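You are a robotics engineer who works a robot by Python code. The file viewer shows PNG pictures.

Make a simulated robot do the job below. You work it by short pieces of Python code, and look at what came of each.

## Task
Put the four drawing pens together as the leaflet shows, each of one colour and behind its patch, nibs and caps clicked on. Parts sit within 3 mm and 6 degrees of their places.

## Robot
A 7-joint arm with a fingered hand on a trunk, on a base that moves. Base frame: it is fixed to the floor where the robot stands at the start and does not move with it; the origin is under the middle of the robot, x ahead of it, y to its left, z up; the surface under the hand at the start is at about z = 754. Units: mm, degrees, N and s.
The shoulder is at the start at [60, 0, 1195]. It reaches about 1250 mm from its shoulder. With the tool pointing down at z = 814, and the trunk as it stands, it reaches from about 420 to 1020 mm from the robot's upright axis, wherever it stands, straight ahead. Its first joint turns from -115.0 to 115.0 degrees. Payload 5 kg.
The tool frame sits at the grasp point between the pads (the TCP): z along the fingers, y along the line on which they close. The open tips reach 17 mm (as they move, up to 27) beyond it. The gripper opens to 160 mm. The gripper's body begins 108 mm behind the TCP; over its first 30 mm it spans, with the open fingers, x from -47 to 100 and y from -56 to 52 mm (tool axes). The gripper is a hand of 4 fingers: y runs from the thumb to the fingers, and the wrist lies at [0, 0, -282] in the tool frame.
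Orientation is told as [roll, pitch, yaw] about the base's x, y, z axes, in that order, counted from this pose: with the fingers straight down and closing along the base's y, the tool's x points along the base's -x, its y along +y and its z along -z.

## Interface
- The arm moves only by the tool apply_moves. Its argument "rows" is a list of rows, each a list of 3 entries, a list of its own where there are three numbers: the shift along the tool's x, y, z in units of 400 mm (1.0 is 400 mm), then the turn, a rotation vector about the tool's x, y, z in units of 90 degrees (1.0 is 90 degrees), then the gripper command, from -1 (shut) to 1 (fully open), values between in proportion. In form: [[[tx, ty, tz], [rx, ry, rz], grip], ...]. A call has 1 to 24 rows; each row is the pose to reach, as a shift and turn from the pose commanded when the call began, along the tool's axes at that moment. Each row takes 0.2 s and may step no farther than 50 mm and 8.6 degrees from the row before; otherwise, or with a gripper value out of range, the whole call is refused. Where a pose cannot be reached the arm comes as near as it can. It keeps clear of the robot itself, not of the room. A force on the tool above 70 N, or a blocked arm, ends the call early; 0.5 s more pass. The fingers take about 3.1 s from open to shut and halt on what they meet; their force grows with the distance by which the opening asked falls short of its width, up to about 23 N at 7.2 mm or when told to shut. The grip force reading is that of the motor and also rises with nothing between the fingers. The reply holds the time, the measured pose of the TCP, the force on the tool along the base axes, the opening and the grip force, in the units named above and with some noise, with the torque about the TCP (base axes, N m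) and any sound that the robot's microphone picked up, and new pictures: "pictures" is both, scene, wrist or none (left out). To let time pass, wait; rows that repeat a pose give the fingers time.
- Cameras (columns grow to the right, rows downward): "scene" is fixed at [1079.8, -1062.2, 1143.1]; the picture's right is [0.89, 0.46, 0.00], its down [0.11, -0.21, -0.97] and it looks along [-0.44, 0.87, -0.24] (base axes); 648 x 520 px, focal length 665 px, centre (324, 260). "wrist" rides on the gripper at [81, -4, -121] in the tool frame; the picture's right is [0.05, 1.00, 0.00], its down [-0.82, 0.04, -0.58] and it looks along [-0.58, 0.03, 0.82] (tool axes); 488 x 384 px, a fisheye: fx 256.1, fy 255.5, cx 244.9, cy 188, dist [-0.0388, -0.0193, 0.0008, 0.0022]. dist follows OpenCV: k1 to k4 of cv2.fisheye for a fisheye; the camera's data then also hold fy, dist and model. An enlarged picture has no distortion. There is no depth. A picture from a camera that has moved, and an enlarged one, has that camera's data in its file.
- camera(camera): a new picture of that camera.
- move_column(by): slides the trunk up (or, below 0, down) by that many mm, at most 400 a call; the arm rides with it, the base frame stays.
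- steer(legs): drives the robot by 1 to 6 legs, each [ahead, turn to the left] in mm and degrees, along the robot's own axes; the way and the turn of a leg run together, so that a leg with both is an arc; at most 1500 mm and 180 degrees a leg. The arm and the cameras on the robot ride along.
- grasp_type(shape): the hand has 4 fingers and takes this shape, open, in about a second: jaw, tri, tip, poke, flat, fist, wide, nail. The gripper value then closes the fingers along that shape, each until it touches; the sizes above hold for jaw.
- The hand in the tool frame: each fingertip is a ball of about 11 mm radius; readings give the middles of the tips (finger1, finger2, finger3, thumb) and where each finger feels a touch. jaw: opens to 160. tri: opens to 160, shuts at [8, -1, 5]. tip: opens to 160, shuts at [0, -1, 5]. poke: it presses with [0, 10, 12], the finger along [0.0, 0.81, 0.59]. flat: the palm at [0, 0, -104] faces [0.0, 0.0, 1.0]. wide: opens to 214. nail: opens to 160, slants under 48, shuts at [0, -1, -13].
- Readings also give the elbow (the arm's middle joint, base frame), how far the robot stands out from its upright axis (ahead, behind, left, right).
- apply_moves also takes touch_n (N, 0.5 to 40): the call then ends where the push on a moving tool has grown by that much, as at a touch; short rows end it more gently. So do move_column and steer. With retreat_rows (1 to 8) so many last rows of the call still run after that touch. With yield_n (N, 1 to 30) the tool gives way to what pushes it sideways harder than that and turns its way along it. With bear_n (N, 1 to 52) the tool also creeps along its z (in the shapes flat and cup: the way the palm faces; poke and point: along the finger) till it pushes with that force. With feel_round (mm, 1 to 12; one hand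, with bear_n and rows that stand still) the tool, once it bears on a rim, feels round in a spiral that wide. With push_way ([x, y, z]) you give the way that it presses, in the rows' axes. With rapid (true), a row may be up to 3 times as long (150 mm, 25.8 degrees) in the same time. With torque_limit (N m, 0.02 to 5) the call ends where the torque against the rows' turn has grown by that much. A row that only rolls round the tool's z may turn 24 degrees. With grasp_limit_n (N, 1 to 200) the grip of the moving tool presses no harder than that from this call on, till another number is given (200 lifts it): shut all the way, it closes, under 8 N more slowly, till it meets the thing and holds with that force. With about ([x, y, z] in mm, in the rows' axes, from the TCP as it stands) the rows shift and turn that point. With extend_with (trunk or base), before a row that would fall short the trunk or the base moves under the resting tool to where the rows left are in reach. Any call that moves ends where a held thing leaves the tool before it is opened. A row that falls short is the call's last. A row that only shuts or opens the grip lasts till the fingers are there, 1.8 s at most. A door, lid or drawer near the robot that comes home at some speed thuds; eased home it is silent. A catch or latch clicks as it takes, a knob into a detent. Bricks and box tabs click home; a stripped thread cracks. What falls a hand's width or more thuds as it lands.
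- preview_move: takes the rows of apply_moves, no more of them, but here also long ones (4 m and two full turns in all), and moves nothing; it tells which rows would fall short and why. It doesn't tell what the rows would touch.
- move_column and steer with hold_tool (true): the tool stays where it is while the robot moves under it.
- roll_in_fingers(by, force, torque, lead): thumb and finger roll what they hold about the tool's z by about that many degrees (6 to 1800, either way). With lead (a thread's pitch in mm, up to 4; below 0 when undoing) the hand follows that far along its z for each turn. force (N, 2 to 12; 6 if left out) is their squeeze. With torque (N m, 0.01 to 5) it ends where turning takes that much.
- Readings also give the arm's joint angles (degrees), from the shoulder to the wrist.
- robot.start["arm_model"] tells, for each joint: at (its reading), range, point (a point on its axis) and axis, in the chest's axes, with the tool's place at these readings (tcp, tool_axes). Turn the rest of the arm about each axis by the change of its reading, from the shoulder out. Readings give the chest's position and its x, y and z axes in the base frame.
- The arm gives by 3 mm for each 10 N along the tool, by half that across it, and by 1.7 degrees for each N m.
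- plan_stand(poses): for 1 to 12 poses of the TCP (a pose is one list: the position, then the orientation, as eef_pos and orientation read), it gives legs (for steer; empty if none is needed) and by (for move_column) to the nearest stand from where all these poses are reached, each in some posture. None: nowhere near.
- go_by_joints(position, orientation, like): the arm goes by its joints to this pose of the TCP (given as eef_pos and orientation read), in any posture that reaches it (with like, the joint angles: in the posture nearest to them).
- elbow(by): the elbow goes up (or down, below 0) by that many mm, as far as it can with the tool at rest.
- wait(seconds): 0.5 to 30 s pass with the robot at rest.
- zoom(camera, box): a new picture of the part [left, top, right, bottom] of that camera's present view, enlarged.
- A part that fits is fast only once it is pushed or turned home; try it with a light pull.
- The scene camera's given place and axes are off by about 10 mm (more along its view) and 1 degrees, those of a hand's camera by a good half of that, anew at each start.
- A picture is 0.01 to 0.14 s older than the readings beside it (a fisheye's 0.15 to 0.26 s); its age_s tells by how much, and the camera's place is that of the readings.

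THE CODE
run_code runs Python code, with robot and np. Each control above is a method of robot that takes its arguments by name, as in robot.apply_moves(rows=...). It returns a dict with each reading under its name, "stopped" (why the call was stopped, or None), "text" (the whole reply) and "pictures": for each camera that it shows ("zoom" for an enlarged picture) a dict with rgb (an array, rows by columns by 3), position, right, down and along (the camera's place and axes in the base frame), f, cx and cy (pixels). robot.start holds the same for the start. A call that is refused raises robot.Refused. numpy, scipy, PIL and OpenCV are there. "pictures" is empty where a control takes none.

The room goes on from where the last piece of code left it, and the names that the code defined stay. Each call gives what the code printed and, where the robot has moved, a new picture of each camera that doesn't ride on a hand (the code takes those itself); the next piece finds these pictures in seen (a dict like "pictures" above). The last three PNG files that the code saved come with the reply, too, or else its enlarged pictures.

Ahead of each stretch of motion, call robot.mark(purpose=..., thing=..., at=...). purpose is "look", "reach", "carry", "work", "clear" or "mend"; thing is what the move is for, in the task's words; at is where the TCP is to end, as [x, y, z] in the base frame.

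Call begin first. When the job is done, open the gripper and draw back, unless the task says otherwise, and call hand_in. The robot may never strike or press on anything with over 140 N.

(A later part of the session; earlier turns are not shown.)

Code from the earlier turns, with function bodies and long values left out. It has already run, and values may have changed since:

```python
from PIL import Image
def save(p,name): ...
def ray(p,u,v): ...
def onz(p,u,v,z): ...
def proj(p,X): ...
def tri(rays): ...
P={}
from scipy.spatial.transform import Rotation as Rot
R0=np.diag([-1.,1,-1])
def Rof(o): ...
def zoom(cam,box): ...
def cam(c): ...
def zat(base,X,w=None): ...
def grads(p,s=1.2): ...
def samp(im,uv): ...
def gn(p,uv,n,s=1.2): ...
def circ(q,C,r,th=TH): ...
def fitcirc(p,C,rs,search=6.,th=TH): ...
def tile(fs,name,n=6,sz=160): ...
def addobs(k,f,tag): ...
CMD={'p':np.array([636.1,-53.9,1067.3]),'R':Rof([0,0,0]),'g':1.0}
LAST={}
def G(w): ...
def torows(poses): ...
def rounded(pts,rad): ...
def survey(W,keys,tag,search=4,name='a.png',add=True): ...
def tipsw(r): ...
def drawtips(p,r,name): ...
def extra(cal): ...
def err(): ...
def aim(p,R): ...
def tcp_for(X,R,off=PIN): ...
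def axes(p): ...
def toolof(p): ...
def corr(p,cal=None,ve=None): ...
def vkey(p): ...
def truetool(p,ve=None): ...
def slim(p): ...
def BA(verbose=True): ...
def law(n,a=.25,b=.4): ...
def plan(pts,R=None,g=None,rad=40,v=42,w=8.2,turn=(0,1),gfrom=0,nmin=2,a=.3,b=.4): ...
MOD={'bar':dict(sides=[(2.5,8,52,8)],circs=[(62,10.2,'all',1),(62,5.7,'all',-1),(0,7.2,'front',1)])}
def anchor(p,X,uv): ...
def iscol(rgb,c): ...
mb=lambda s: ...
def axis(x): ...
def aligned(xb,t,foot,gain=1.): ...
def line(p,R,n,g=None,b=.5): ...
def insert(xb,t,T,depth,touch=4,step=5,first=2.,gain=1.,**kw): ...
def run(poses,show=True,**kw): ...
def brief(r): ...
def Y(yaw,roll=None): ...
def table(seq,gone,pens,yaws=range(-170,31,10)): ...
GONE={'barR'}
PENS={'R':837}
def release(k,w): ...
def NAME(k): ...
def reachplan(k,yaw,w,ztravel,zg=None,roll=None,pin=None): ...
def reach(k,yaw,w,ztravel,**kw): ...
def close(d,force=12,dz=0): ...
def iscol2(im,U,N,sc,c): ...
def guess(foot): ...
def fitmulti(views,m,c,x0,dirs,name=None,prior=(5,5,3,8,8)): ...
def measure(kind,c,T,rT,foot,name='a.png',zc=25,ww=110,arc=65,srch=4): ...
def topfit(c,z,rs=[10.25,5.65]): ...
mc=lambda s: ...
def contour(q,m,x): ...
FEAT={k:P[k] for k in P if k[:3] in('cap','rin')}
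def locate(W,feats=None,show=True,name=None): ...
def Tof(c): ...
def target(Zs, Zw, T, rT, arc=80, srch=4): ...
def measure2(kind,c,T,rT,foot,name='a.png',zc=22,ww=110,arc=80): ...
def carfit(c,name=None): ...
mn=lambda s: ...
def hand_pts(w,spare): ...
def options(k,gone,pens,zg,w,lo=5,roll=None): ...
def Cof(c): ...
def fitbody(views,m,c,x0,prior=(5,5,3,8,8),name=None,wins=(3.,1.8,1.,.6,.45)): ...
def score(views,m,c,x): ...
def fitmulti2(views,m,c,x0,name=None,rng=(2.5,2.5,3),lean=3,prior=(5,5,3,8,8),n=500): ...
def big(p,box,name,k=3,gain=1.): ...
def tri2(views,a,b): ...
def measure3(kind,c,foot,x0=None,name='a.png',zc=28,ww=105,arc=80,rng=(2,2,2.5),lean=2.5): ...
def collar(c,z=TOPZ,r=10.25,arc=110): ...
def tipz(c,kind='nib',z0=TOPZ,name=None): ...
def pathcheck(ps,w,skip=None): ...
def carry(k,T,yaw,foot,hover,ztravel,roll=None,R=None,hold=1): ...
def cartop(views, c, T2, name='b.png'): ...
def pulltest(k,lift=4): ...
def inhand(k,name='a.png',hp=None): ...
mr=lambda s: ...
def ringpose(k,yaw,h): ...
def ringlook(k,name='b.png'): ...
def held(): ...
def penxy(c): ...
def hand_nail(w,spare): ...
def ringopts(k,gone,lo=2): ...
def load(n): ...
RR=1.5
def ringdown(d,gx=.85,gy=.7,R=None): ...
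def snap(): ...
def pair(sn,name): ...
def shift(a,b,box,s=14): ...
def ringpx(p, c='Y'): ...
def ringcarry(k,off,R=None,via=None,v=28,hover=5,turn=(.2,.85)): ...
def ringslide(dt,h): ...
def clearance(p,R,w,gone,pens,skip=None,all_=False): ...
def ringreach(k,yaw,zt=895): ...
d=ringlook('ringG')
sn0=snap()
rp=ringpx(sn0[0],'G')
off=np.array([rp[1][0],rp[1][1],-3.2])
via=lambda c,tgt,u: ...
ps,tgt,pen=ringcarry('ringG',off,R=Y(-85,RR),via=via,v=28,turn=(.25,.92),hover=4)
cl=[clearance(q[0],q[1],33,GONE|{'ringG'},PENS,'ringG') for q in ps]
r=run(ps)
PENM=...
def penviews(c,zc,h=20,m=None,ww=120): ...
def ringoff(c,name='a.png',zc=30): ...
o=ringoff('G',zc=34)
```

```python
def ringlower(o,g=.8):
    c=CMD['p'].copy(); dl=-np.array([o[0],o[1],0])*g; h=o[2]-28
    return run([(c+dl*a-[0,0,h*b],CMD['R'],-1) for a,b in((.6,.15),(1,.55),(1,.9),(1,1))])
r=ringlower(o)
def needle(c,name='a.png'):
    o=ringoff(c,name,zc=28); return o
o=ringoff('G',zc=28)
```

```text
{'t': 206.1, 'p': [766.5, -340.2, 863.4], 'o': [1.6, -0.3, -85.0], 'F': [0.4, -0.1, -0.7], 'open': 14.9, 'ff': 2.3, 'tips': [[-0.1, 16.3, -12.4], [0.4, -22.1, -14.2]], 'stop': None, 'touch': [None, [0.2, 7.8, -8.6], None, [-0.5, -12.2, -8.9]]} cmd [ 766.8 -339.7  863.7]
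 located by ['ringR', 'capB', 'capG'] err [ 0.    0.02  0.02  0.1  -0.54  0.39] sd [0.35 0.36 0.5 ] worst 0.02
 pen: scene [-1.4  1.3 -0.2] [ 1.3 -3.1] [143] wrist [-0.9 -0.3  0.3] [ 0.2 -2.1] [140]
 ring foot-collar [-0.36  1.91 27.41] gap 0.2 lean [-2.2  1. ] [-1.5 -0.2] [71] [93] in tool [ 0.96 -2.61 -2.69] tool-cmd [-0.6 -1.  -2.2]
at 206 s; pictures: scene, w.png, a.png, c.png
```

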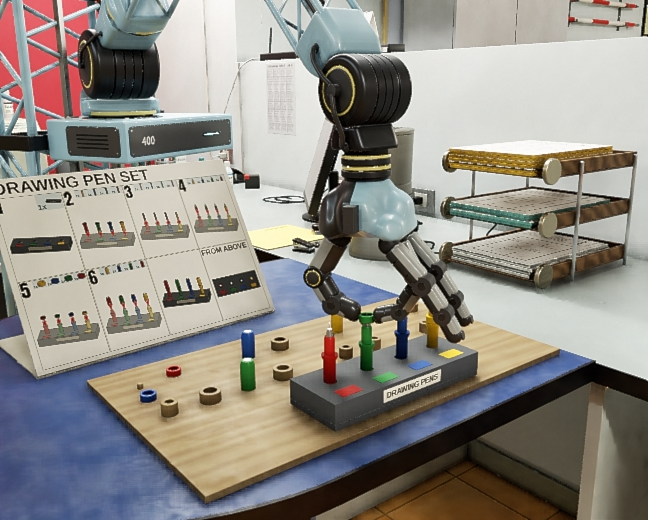

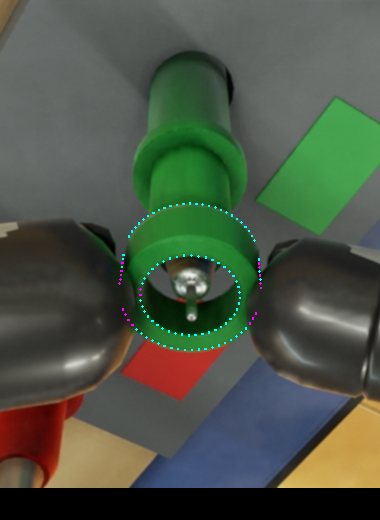

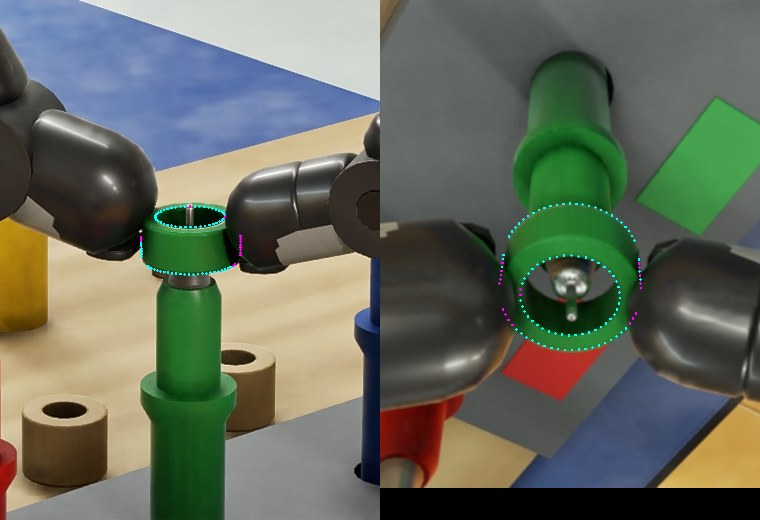

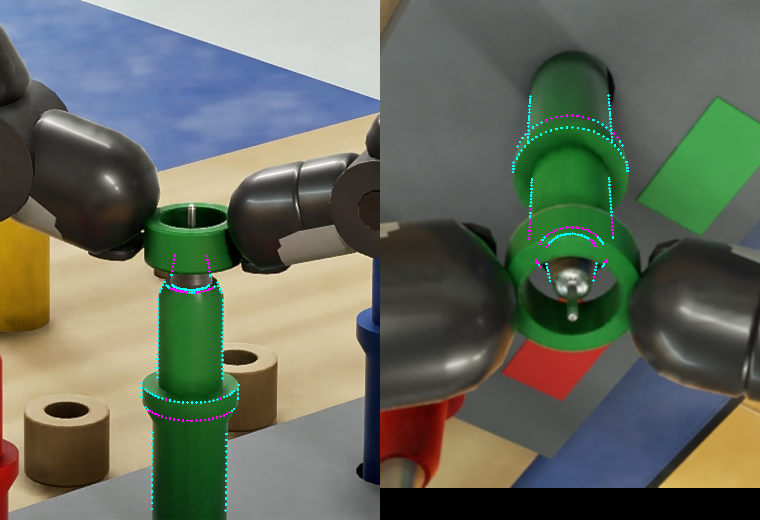

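```python
dn=ringslide([-1.5,.2],27.6)
sn=snap(); pair(sn,'a.png')
```

```text
{'t': 208.5, 'p': [765.9, -343.7, 834.4], 'o': [1.5, -0.4, -85.0], 'F': [0.7, -0.5, 2.1], 'open': 14.7, 'ff': 2.6, 'tips': [[-0.1, 16.3, -12.4], [0.4, -22.1, -14.2]], 'stop': "stopped in row 8: the force on the tool changed by as much as was asked; the commanded pose now lies on the row's line, as far along as the tool got", 'touch': [None, [0.0, 7.5, -9.7], None, [0.3, -12.2, -10.5]]} cmd [ 767.1 -341.2  834.4]
 went down 29.0 of 27.6
at 209 s; pictures: scene, a.png
```

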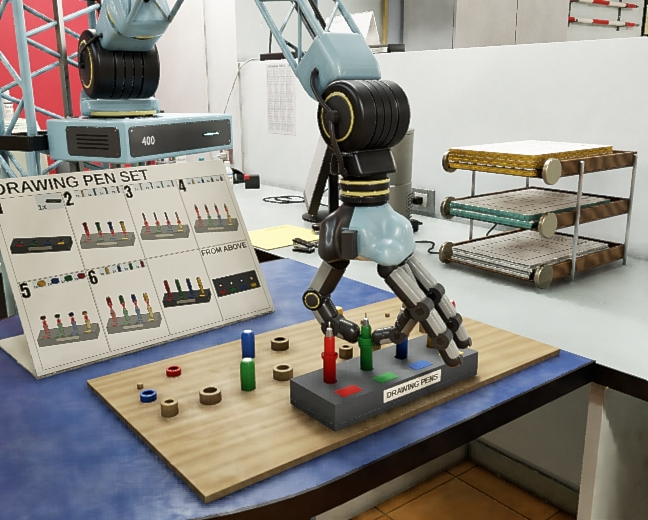

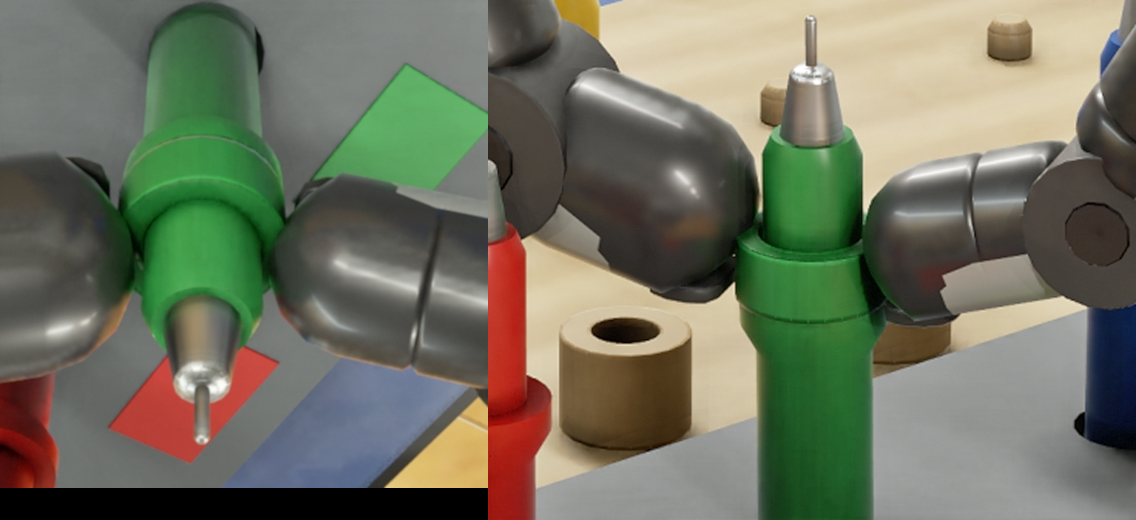

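```python
release('ringG',31); GONE.add('ringG')
ps,p,m=ringreach('ringB',-16); assert m>5
robot.mark(purpose='reach',thing='blue ring',at=list(map(float,p-[0,0,6.5])))
r=run(ps)
d=ringlook('ringB')
```

```text
{'t': 210.2, 'p': [765.8, -343.7, 833.9], 'o': [1.4, -0.3, -85.1], 'F': [0.8, 0.6, -0.7], 'open': 30.8, 'ff': 0.1, 'tips': [[0.4, 26.0, -11.2], [-0.2, -28.8, -13.9]], 'stop': None, 'mean force': [0.01, -0.04, 0.75]} cmd [ 767.1 -341.2  834.4]
20 []
{'t': 214.4, 'p': [517.8, -477.8, 767.0], 'o': [1.6, 0.0, -16.2], 'F': [-1.0, 0.0, -0.2], 'open': 30.9, 'ff': 0.0, 'tips': [[0.4, 26.0, -11.2], [-0.2, -28.8, -13.9]], 'stop': None} cmd [ 519.7 -477.1  767.2]
 located by ['ringB', 'ringR'] err [ 0.    0.   -0.    1.    0.03  0.52] sd [0.29 0.16 0.42] worst 0.02
 ring seen [-0.09 -0.04  0.  ] [10.46  7.19] 0.88 middle in tool frame [-0.53  1.21 -2.41] gap centre -0.4 nails over board 6.0 tool-cmd [-1.2 -2.1 -0.5]
at 214 s; pictures: scene, b.png
```

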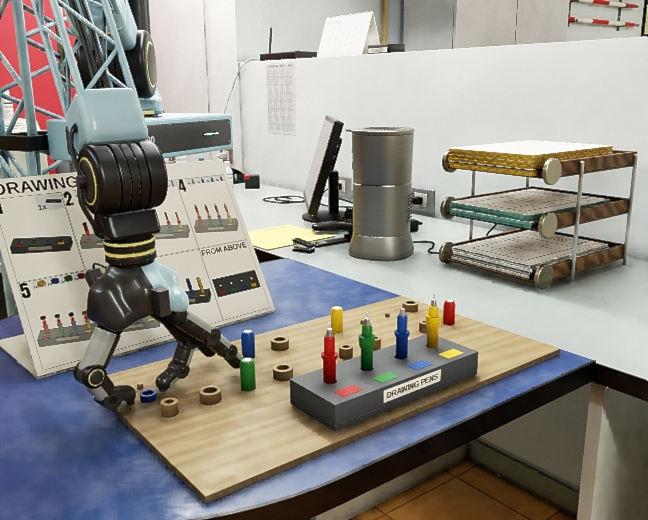

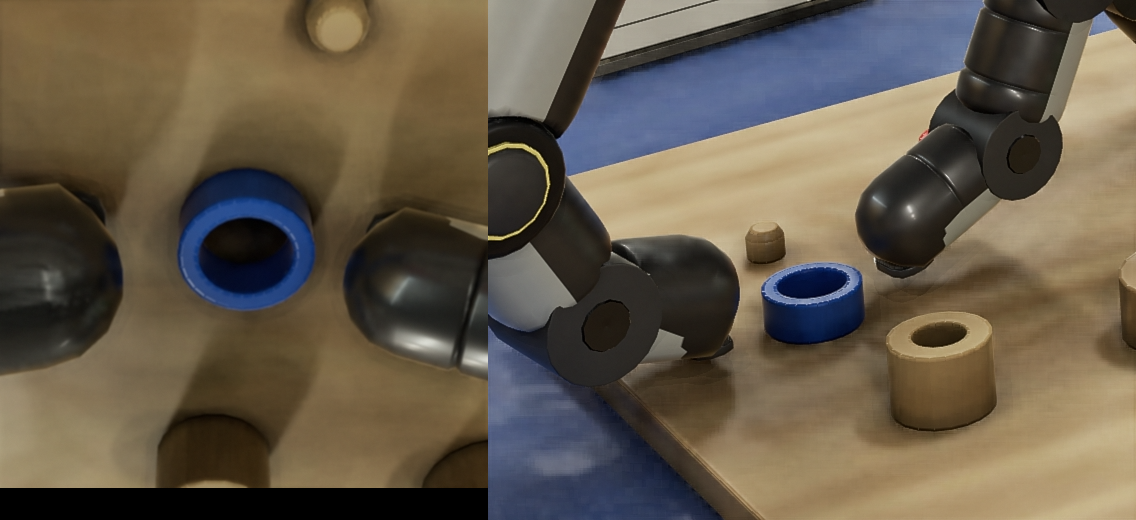

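```python
r=ringdown(d,gx=.6,gy=.6)
d=ringlook('ringB')
assert abs(d[0])<1.2 and d[2]<1.2
r=run([(CMD['p']+[0,0,.3],CMD['R'],-1)]*2,grasp_limit_n=2.5); print(r['fingertips'])
sn0=snap(); pair(sn0,'a.png'); rp=ringpx(sn0[0],'B'); print(rp)
off=np.array([rp[1][0],rp[1][1],-3.2])
via=lambda c,tgt,u:[[c[0],c[1],835],[*(c+u*70)[:2],tgt[2]+14],[*(tgt-u*8)[:2],tgt[2]+14],tgt]
ps,tgt,pen=ringcarry('ringB',off,R=Y(-78,RR),via=via,v=30,turn=(.15,.9),hover=4)
cl=[clearance(q[0],q[1],33,GONE|{'ringB'},PENS,'ringB') for q in ps]; print(len(ps),[(round(float(a[0])),a[1]) for a in cl]); print(np.array([q[0] for q in ps]).round())
```

```text
{'t': 216.0, 'p': [519.3, -478.4, 762.8], 'o': [1.6, 0.0, -16.1], 'F': [-0.7, 0.5, 1.3], 'open': 31.0, 'ff': 0.1, 'tips': [[0.4, 26.0, -11.2], [0.4, -28.1, -13.9]], 'stop': "stopped in row 5: the force on the tool changed by as much as was asked; the commanded pose now lies on the row's line, as far along as the tool got", 'touch': [None, None, None, [0.3, -29.2, -1.7]]} cmd [ 520.3 -476.3  762.8]
 located by ['ringB', 'ringR'] err [-0.    0.   -0.01  1.65 -0.75 -0.92] sd [0.3  0.16 0.42] worst 0.04
 ring seen [-0.06 -0.08  0.  ] [10.49  7.19] 0.89 middle in tool frame [ 0.16  1.11 -7.41] gap centre -0.1 nails over board 1.0 tool-cmd [-1.  -2.9 -1.1]
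{'t': 217.5, 'p': [519.4, -476.4, 763.0], 'o': [1.6, 0.0, -16.2], 'F': [-0.6, -0.3, 0.7], 'open': 14.6, 'ff': 2.9, 'tips': [[0.4, 15.7, -11.3], [0.3, -22.9, -14.7]], 'stop': None, 'touch': [None, [1.4, 8.2, -8.9], None, [-2.2, -12.9, -10.5]]} cmd [ 520.3 -476.3  763.1]
[[30.1, 117.0, -7.3], [0.4, 15.7, -11.3], [-30.3, 118.1, -8.2], [0.3, -22.9, -14.7]]
(array([195.4, 253.7]), array([ -0.29,  -2.94, -11.88]), array([-0.6, -1.3]), [66])
23 [(17, 'capG'), (17, 'capG'), (18, 'capG'), (21, 'capG'), (31, 'capG'), (45, 'capG'), (64, 'capG'), (69, 'penR'), (50, 'penR'), (30, 'penG'), (13, 'penG'), (15, 'penG'), (14, 'penB'), (20, 'penB'), (22, 'penG'), (21, 'penB'), (17, 'penB'), (15, 'penB'), (14, 'penB'), (9, 'penB'), (6, 'penB'), (5, 'penB'), (5, 'penB')]
[[ 520. -476.  766.]
 [ 520. -476.  775.]
 [ 520. -476.  788.]
 [ 521. -476.  807.]
 [ 526. -473.  829.]
 [ 537. -464.  850.]
 [ 555. -452.  868.]
 [ 576. -438.  883.]
 [ 599. -421.  890.]
 [ 623. -405.  892.]
 [ 647. -388.  892.]
 [ 671. -371.  892.]
 [ 695. -354.  892.]
 [ 717. -339.  892.]
 [ 738. -325.  892.]
 [ 755. -312.  892.]
 [ 770. -302.  891.]
 [ 781. -295.  889.]
 [ 789. -289.  887.]
 [ 792. -287.  882.]
 [ 793. -286.  879.]
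 [ 794. -286.  878.]
 [ 794. -286.  878.]]
at 217 s; pictures: scene, b.png, a.png
```

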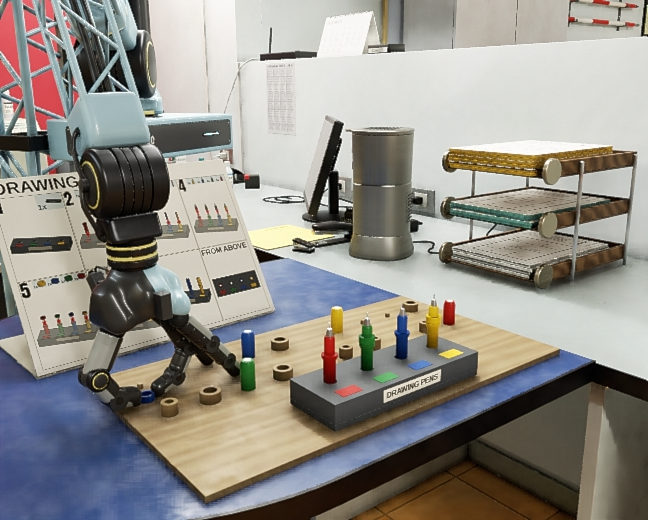

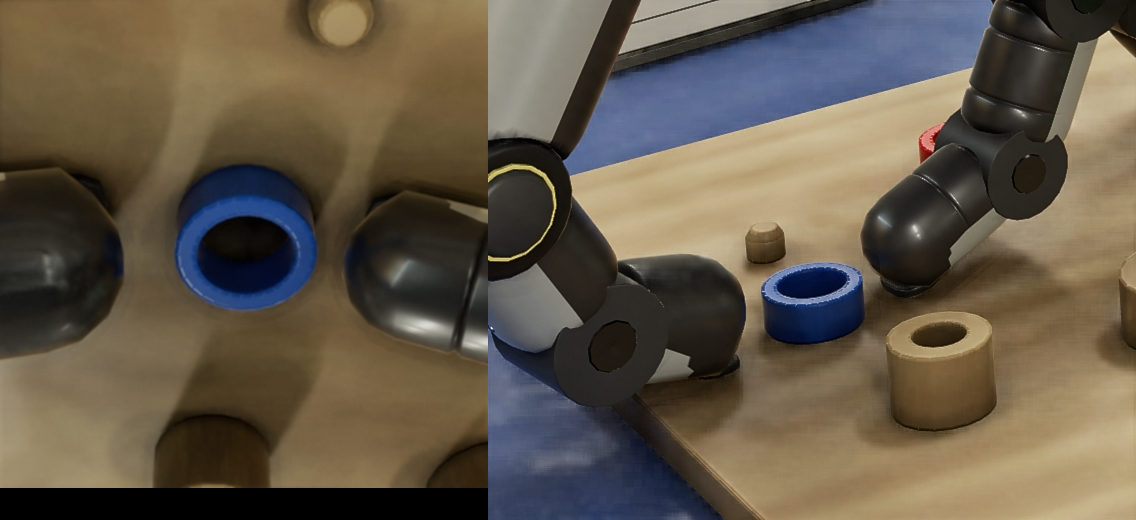

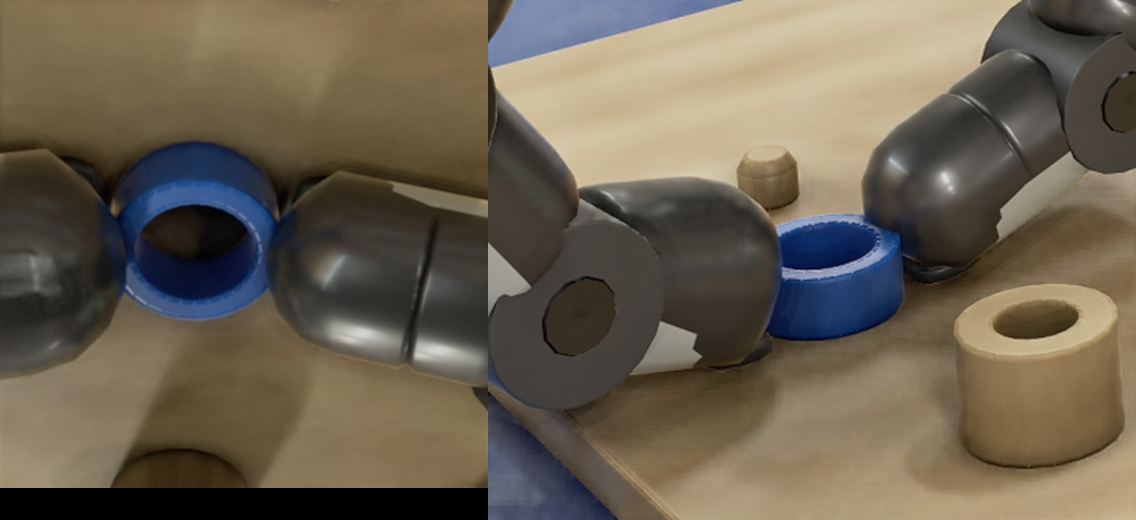

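```python
print(pen-Tof('B'))
robot.mark(purpose='carry',thing='blue ring',at=list(map(float,tgt-[0,0,44])))
r=run(ps); assert not r['stopped']
o=ringoff('B',zc=34)
```

```text
[0.95 0.35 0.  ]
{'t': 218.8, 'p': [520.8, -476.4, 781.0], 'o': [1.6, -0.1, -16.2], 'F': [0.3, 0.6, 0.1], 'open': 2.6, 'ff': 0.1, 'tips': [[0.6, 8.9, -11.7], [-0.4, -17.1, -14.0]], 'stop': 'stopped in row 4: the held thing left the tool; the commanded pose is now the measured one'} cmd [ 520.8 -476.4  781. ]
Traceback (most recent call last):
  File "code103", line 4, in <module>
    r=run(ps); assert not r['stopped']
                      ^^^^^^^^^^^^^^^^
AssertionError
at 219 s; pictures: scene
```

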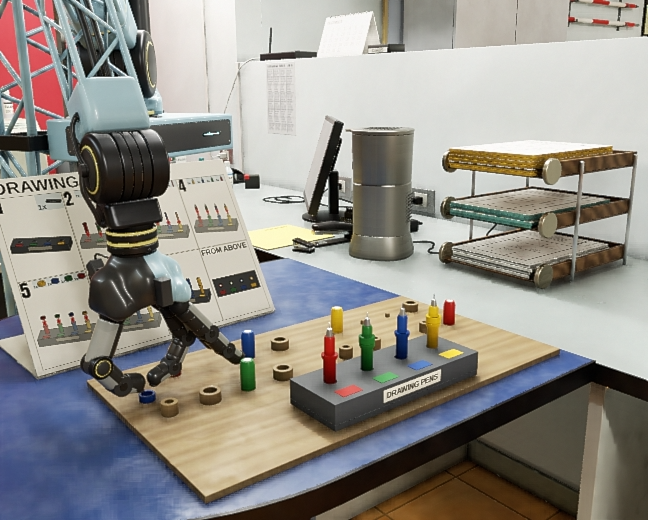

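```python
robot.mark(purpose='mend',thing='blue ring',at=list(map(float,CMD['p']-[0,0,19])))
W=cam('wrist'); S=cam('scene')
f=fitcirc(zat(S,P['ringB']),P['ringB'],[10.4,7.25],6); print(f['C'],f['C']-P['ringB'],f['r'],f['frac'])
save(zat(S,P['ringB']+[0,0,8],90),'a.png'); save(zat(W,P['ringB'],130),'b.png'); print(LAST['fingertips'])
```

```text
[ 519.31840011 -479.88633897  773.83461971] [-0.12498546 -1.73273837  0.        ] [10.13608051  7.29084897] 0.875
[[30.0, 123.7, -13.9], [0.6, 8.9, -11.7], [-30.1, 118.8, -10.0], [-0.4, -17.1, -14.0]]
at 219 s; pictures: a.png, b.png
```

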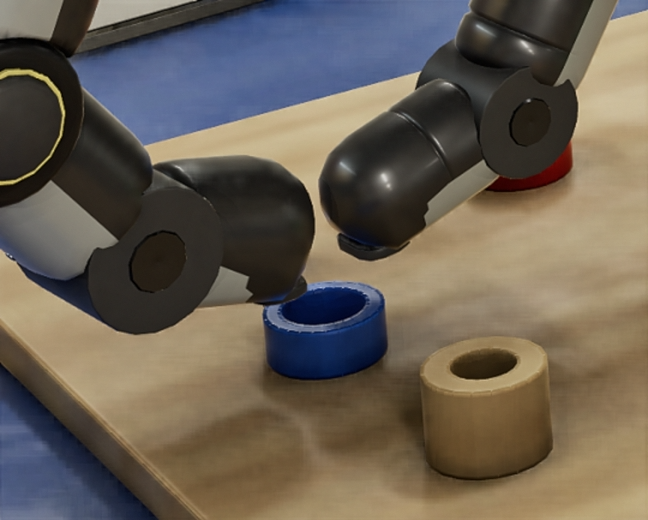

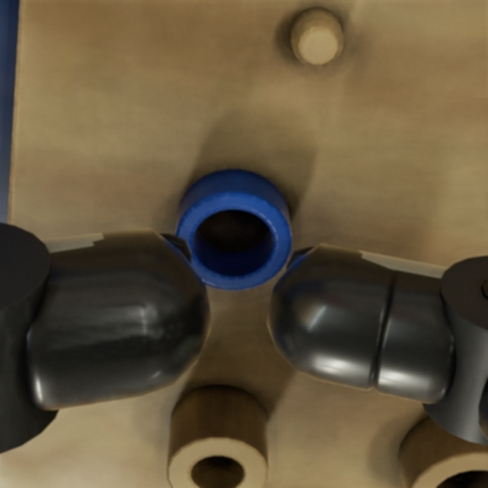

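```python
P['ringB']=np.array([f['C'][0],f['C'][1],773.8]); FEAT['ringB']=P['ringB']
RR=1.2
p,Rr=ringpose('ringB',-16,5.5); c=CMD['p'].copy()
r=run([(c,CMD['R'],G(31))]+[(c+(p-c)*u,Rr,G(31)) for u in(.3,.7,.95,1)])
d=ringlook('ringB')
```

```text
{'t': 221.1, 'p': [519.5, -478.3, 766.9], 'o': [0.8, -0.1, -16.0], 'F': [0.0, -0.1, 0.0], 'open': 30.1, 'ff': 0.1, 'tips': [[0.2, 25.7, -10.9], [0.2, -28.8, -14.2]], 'stop': None} cmd [ 519.6 -478.8  766.2]
 located by ['ringB', 'ringR'] err [-0.    0.    0.    1.29  1.33  0.7 ] sd [0.29 0.16 0.42] worst 0.02
 ring seen [-0.04 -0.03  0.  ] [10.47  7.21] 0.89 middle in tool frame [-1.34 -1.46 -2.77] gap centre -0.6 nails over board 5.6 tool-cmd [-1.2  0.7  0.1]
at 221 s; pictures: scene, b.png
```

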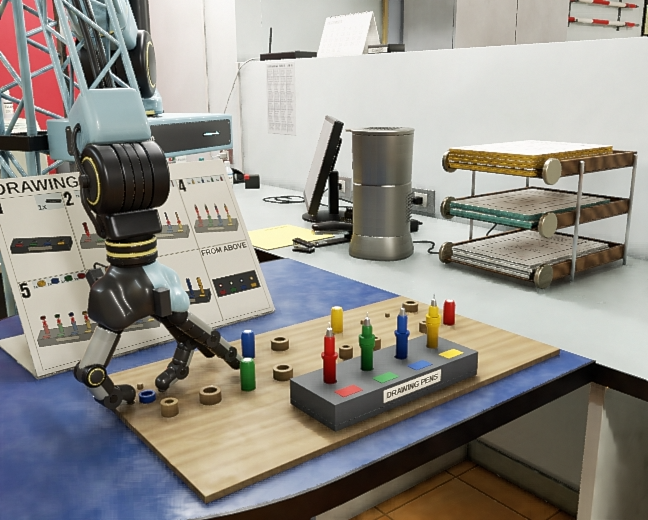

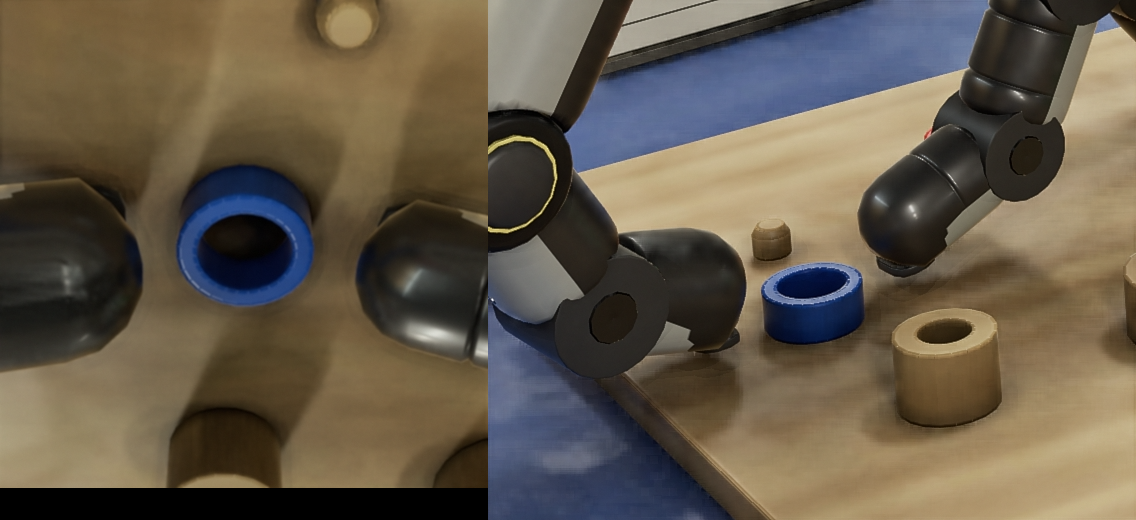

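```python
def ringdown(d,gx=.7,gy=.6,touch=4):
    p=CMD['p']+CMD['R']@np.array([(d[0]-.3)*gx,d[1]*gy,0]); h=d[2]
    ps=[(p-[0,0,z],CMD['R'],CMD['g']) for z in(max(h-3,0),h-1,h+.5,h+1.7,h+2.9,h+4.1,h+5.3)]
    return run(ps,touch_n=touch)
r=ringdown(d); print(r['fingertips'])
d=ringlook('ringB')
```

```text
{'t': 222.5, 'p': [520.7, -478.8, 762.1], 'o': [0.8, -0.1, -16.1], 'F': [-0.4, -0.6, 1.8], 'open': 31.5, 'ff': 0.1, 'tips': [[0.6, 26.5, -11.8], [0.2, -28.8, -14.2]], 'stop': "stopped in row 5: the force on the tool changed by as much as was asked; the commanded pose now lies on the row's line, as far along as the tool got", 'touch': [None, None, None, [0.2, -27.4, -1.0]]} cmd [ 520.6 -479.7  762.1]
[[29.7, 124.3, -15.1], [0.6, 26.5, -11.8], [-30.4, 124.7, -14.5], [0.2, -28.8, -14.2]]
 located by ['ringB', 'ringR'] err [ 0.    0.   -0.01  0.07 -1.31 -0.95] sd [0.28 0.16 0.4 ] worst 0.04
 ring seen [ 0.01 -0.02  0.  ] [10.47  7.21] 0.91 middle in tool frame [ 1.3  -0.46 -8.36] gap centre -0.2 nails over board 0.0 tool-cmd [ 0.2 -0.  -1.3]
at 222 s; pictures: scene, b.png
```

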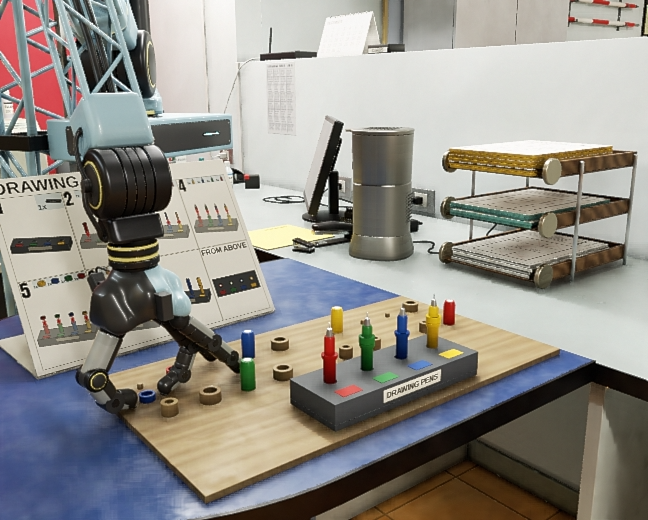

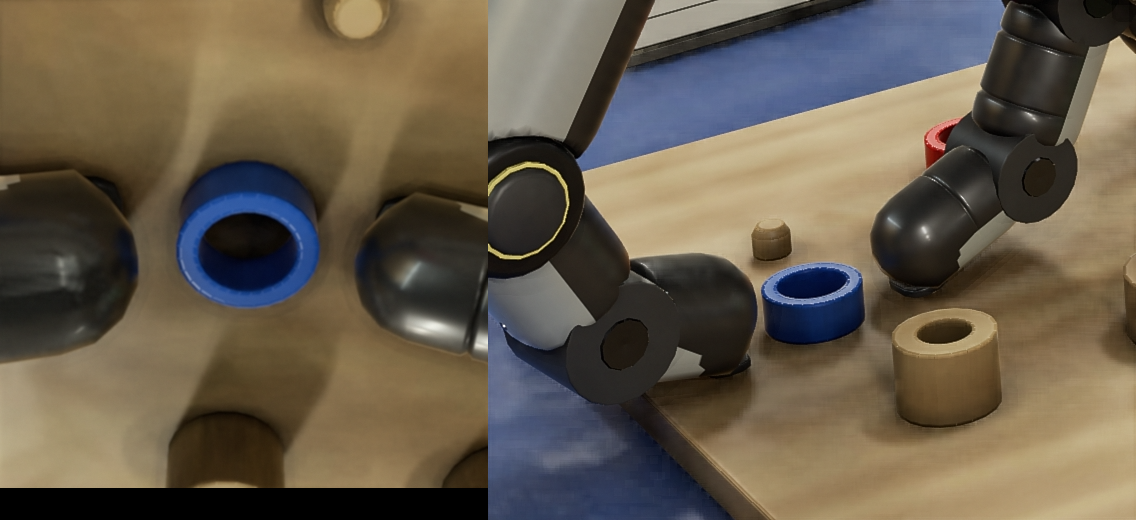

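```python
p=CMD['p']+CMD['R']@np.array([.6,0,0])-[0,0,.7]
r=run([(p,CMD['R'],CMD['g']),(p,CMD['R'],-1),(p,CMD['R'],-1)],grasp_limit_n=2.5); print(r['fingertips'])
sn0=snap(); pair(sn0,'a.png'); rp=ringpx(sn0[0],'B'); print(rp)
d=ringlook('ringB')
```

```text
{'t': 224.3, 'p': [520.0, -478.5, 761.7], 'o': [1.0, -0.1, -16.1], 'F': [0.4, 0.9, 2.9], 'open': 16.9, 'ff': 3.1, 'tips': [[-0.1, 16.7, -11.2], [0.3, -23.1, -14.6]], 'stop': None, 'mean force': [0.4, 0.42, 2.18], 'touch': [[29.9, 117.6, 0.8], [1.2, 8.3, -10.7], [-29.6, 116.1, 1.0], [-1.0, -13.4, -9.8]]} cmd [ 520.  -479.5  761.4]
[[29.9, 117.0, -8.7], [-0.1, 16.7, -11.2], [-30.4, 116.1, -8.5], [0.3, -23.1, -14.6]]
(array([197.6, 256.3]), array([ -0.07,  -2.66, -12.69]), array([-0.6, -0.7]), [86])
 located by ['ringR'] err [-0.   -0.    0.   -0.06 -0.54 -0.29] sd [0.64 0.57 1.09] worst 0.01
 ring seen [-0.39 -2.42  0.  ] [10.62  7.24] 0.76 middle in tool frame [ 0.23 -2.84 -8.26] gap centre -2.2 nails over board 0.2 tool-cmd [ 0.   0.  -0.5]
at 224 s; pictures: scene, a.png, b.png
```

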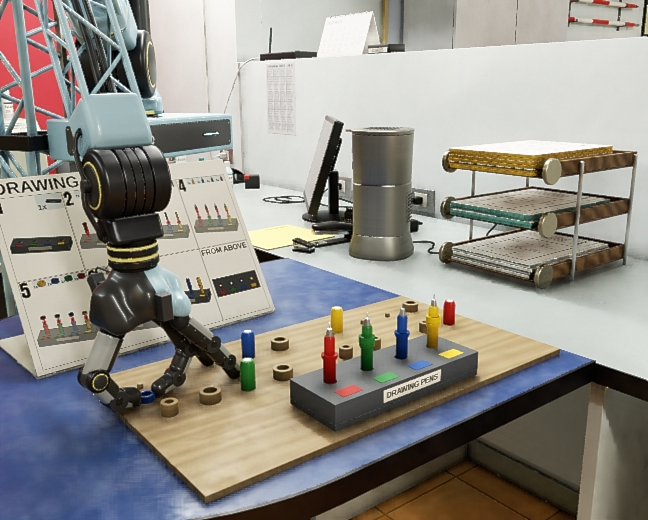

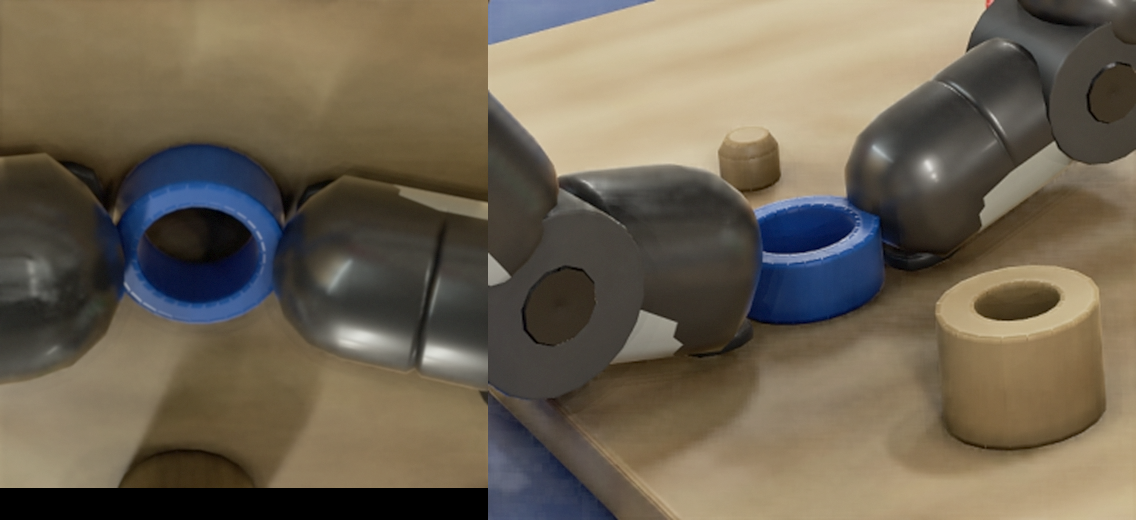

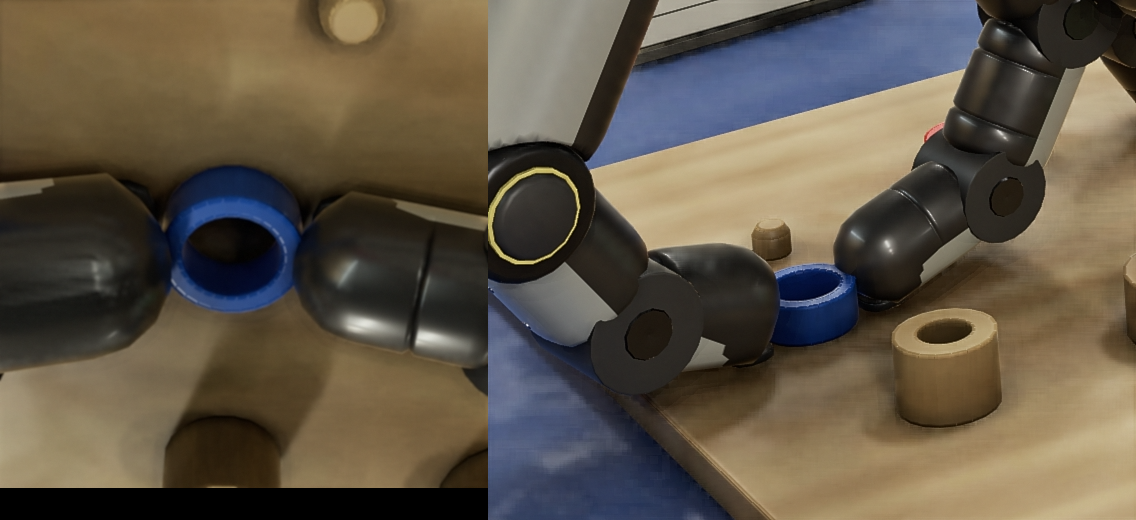

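```python
robot.mark(purpose='carry',thing='blue ring',at=[float(P['holeB'][0]),float(P['holeB'][1]),834.])
c=CMD['p'].copy()
r=run([(c+[0,0,z],CMD['R'],-1) for z in(4,12,20,25)]); assert not r['stopped']
sn1=snap(); pair(sn1,'a.png'); rp=ringpx(sn1[0],'B'); print(rp)
print('thumb',shift(sn0[0],sn1[0],(20,250,115,360)),'finger',shift(sn0[0],sn1[0],(290,230,430,340)),'ring',shift(sn0[0],sn1[0],(140,265,260,312)))
```

```text
{'t': 225.5, 'p': [518.7, -479.4, 785.4], 'o': [0.8, 0.0, -16.2], 'F': [0.6, -0.7, 0.2], 'open': 16.6, 'ff': 2.8, 'tips': [[-0.1, 16.7, -11.2], [-0.1, -23.2, -13.5]], 'stop': None, 'touch': [None, [0.8, 8.4, -10.9], None, [-0.5, -11.8, -10.2]]} cmd [ 520.  -479.5  786.4]
(array([200.4, 254.4]), array([ -0.02,  -2.34, -12.35]), array([-2.7, -3.3]), [87])
thumb (array([ 0.84, -0.33]), 0.98) finger (array([-0.01,  0.02]), 1.0) ring (array([ 0.53, -0.23]), 0.98)
at 225 s; pictures: scene, a.png
```

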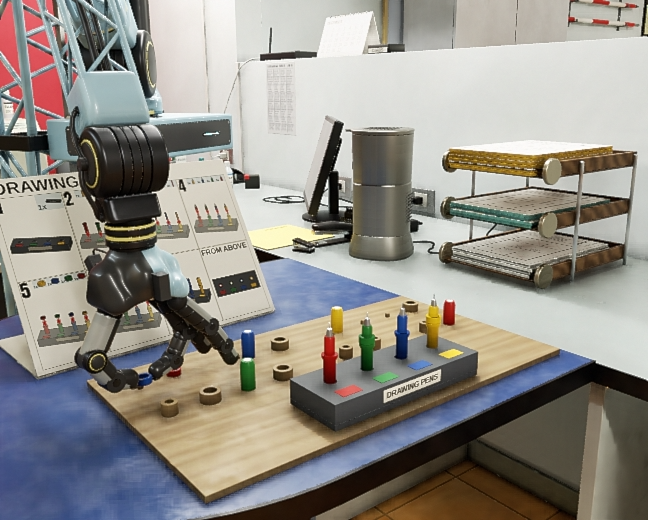

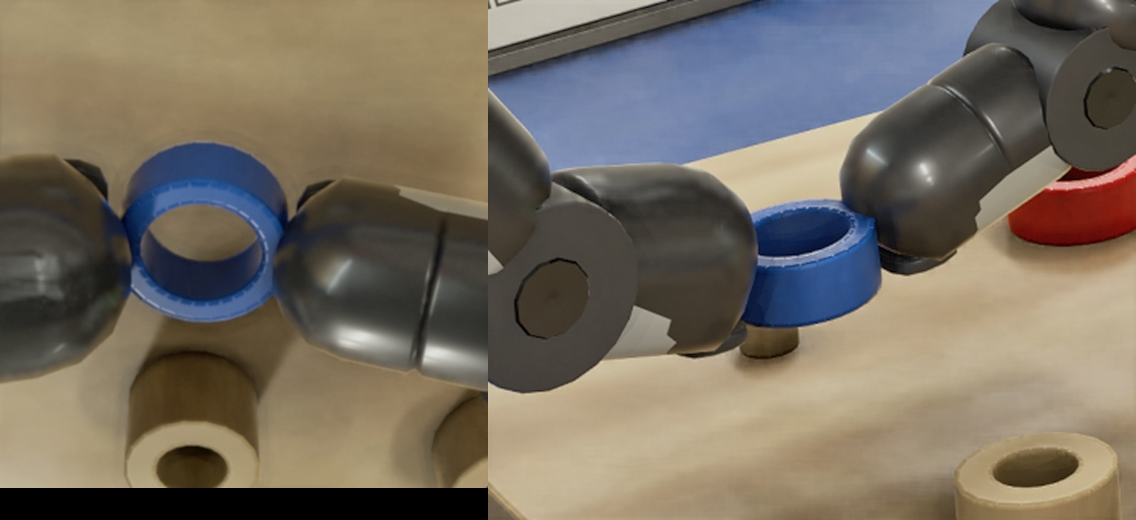

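```python
r=robot.wait(seconds=1.0); LAST.update(r); print(brief(r))
sn2=snap(); pair(sn2,'a.png'); rp=ringpx(sn2[0],'B'); print(rp)
print('thumb',shift(sn1[0],sn2[0],(20,250,115,360)),'finger',shift(sn1[0],sn2[0],(290,230,430,340)),'ring',shift(sn1[0],sn2[0],(140,265,260,312)))
```

```text
{'t': 226.5, 'p': [518.9, -479.5, 785.2], 'o': [0.8, 0.0, -16.2], 'F': [-0.8, 0.2, 1.6], 'open': 16.6, 'ff': 2.5, 'tips': [[-0.1, 16.7, -11.2], [-0.1, -23.2, -13.5]], 'stop': None, 'mean force': [0.07, 0.05, 0.08], 'touch': [None, [0.5, 7.8, -11.4], None, [-0.9, -11.3, -10.5]]}
(array([200.5, 255. ]), array([  0.32,  -2.33, -12.91]), array([-2.7, -2.9]), [85])
thumb (array([-0., -0.]), 1.0) finger (array([-0., -0.]), 1.0) ring (array([0., 0.]), 1.0)
at 226 s; pictures: scene, a.png
```

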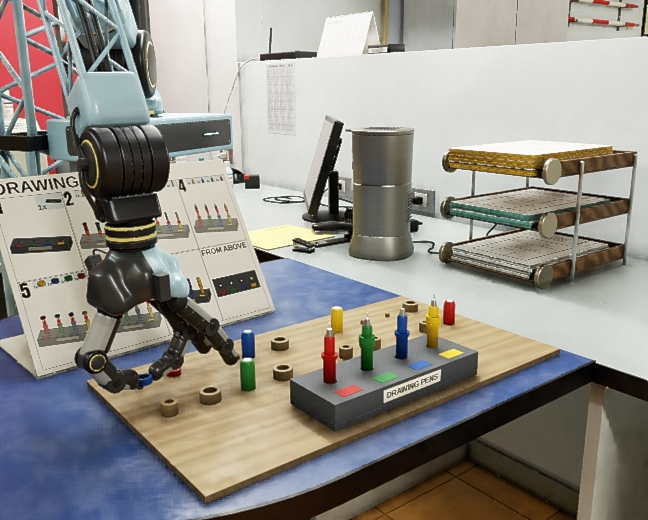

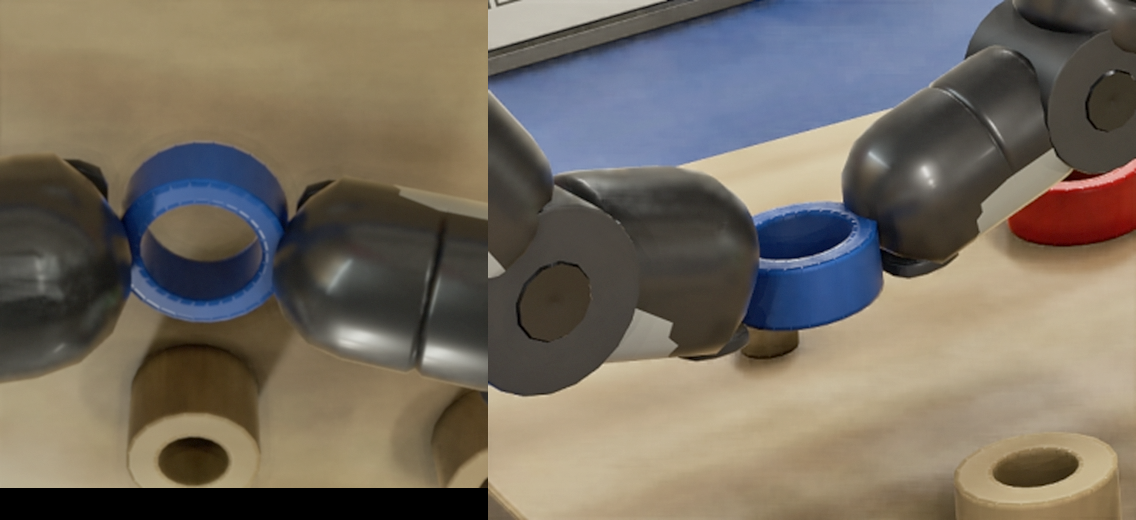

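```python
off=np.array([.15,-2.0,-3.3])
via=lambda c,tgt,u:[[c[0],c[1],835],[*(c+u*80)[:2],tgt[2]+16],[*(tgt-u*8)[:2],tgt[2]+16],tgt]
Rt=Rof([-1.8,0,-78])@Rot.from_rotvec([0,0,0]).as_matrix()
# lean of the ring in the tool frame, and the hand attitude that levels it
Rnow=Rof(LAST['orientation']); a_t=Rnow.T@axis([0,0,0,-2.4,-2.7]); Rt=Y(-78,RR); a=Rt@a_t; Rt=Rot.from_rotvec(np.cross(a,[0,0,1])*.85).as_matrix()@Rt
print(Rot.from_matrix(Rt@R0).as_euler('xyz',degrees=True))
ps,tgt,pen=ringcarry('ringB',off,R=Rt,via=via,v=27,turn=(.1,.9),hover=4)
cl=[clearance(q[0],q[1],33,GONE|{'ringB'},PENS,'ringB') for q in ps]; print(len(ps),[(round(float(a[0])),a[1]) for a in cl if a[0]<15])
assert min(a[0] for a in cl)>3
r=run(ps); assert not r['stopped']
o=ringoff('B',zc=34)
```

```text
[ -1.90927733   1.31612244 -78.03572143]
24 [(12, 'penG'), (10, 'penG'), (15, 'penB'), (13, 'penB'), (15, 'penB'), (12, 'penB'), (9, 'penB'), (7, 'penB'), (6, 'penB'), (6, 'penB')]
{'t': 231.4, 'p': [792.1, -284.7, 876.1], 'o': [-1.9, 1.3, -78.1], 'F': [0.5, 0.7, -0.8], 'open': 16.6, 'ff': 2.4, 'tips': [[-0.1, 16.7, -11.2], [-0.1, -23.2, -13.5]], 'stop': None, 'touch': [None, [1.1, 8.4, -10.4], None, [-1.2, -12.4, -9.9]]} cmd [ 792.6 -286.3  877.3]
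 located by ['capB', 'capG'] err [-0.01  0.01  0.    0.68 -0.    0.86] sd [0.5  0.5  0.62] worst 0.06
 pen: scene [0.8 0.8 0.1] [ 0.1 -0.5] [143] wrist [0.5 0.5 0.3] [-0.1  0.5] [154]
 ring foot-collar [-0.01  0.68 43.13] gap 0.02 lean [-0.1 -0.3] [-0.1  0.3] [70] [98] in tool [-0.17 -2.11 -2.99] tool-cmd [ 0.   1.  -0.6]
at 231 s; pictures: scene, w.png, a.png, c.png
```

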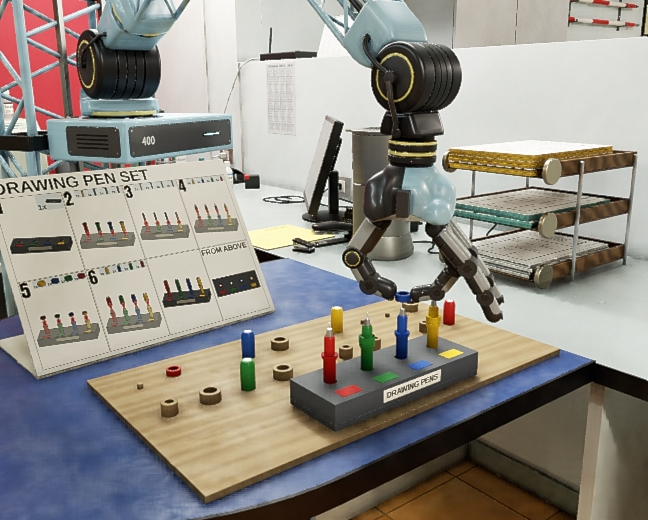

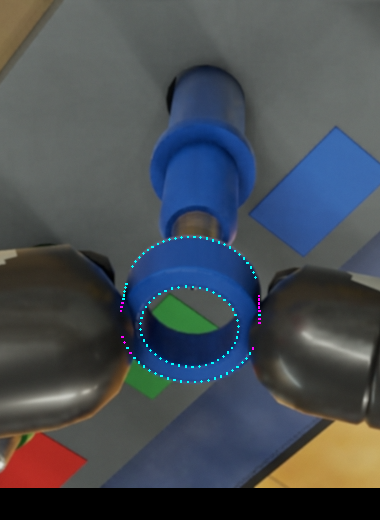

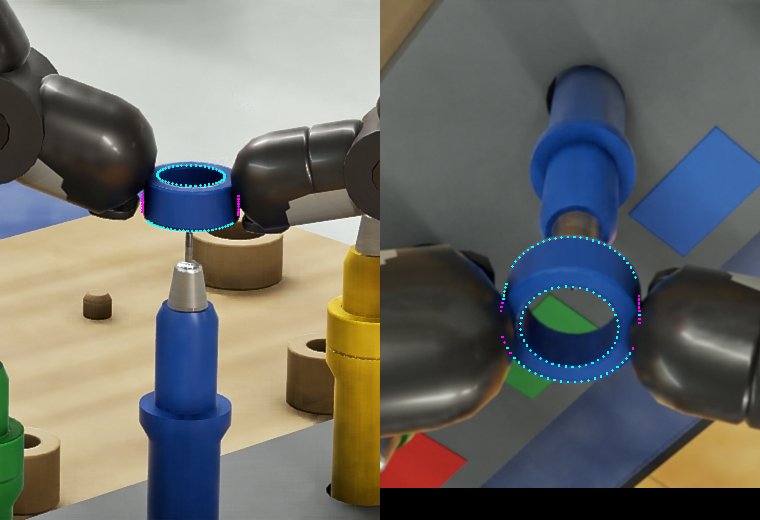

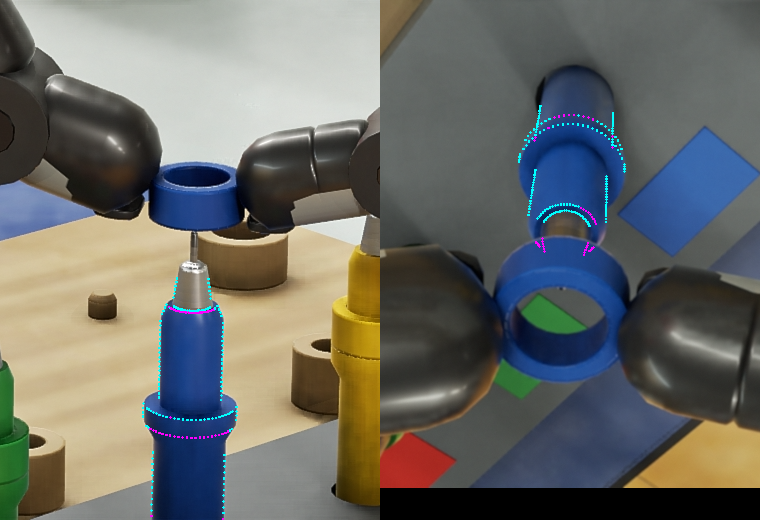

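```python
dn=ringslide([-.5,-.1],43.3)
sn=snap(); pair(sn,'a.png')
```

```text
{'t': 234.3, 'p': [790.6, -285.5, 833.3], 'o': [-1.9, 1.3, -78.1], 'F': [-0.5, 0.9, 1.6], 'open': 16.8, 'ff': 2.4, 'tips': [[-0.1, 16.7, -11.2], [-0.1, -23.2, -13.5]], 'stop': None, 'touch': [None, [1.6, 7.2, -11.7], None, [-1.0, -11.9, -11.6]]} cmd [ 792.6 -286.8  832. ]
 went down 42.8 of 43.3
at 234 s; pictures: scene, a.png
```

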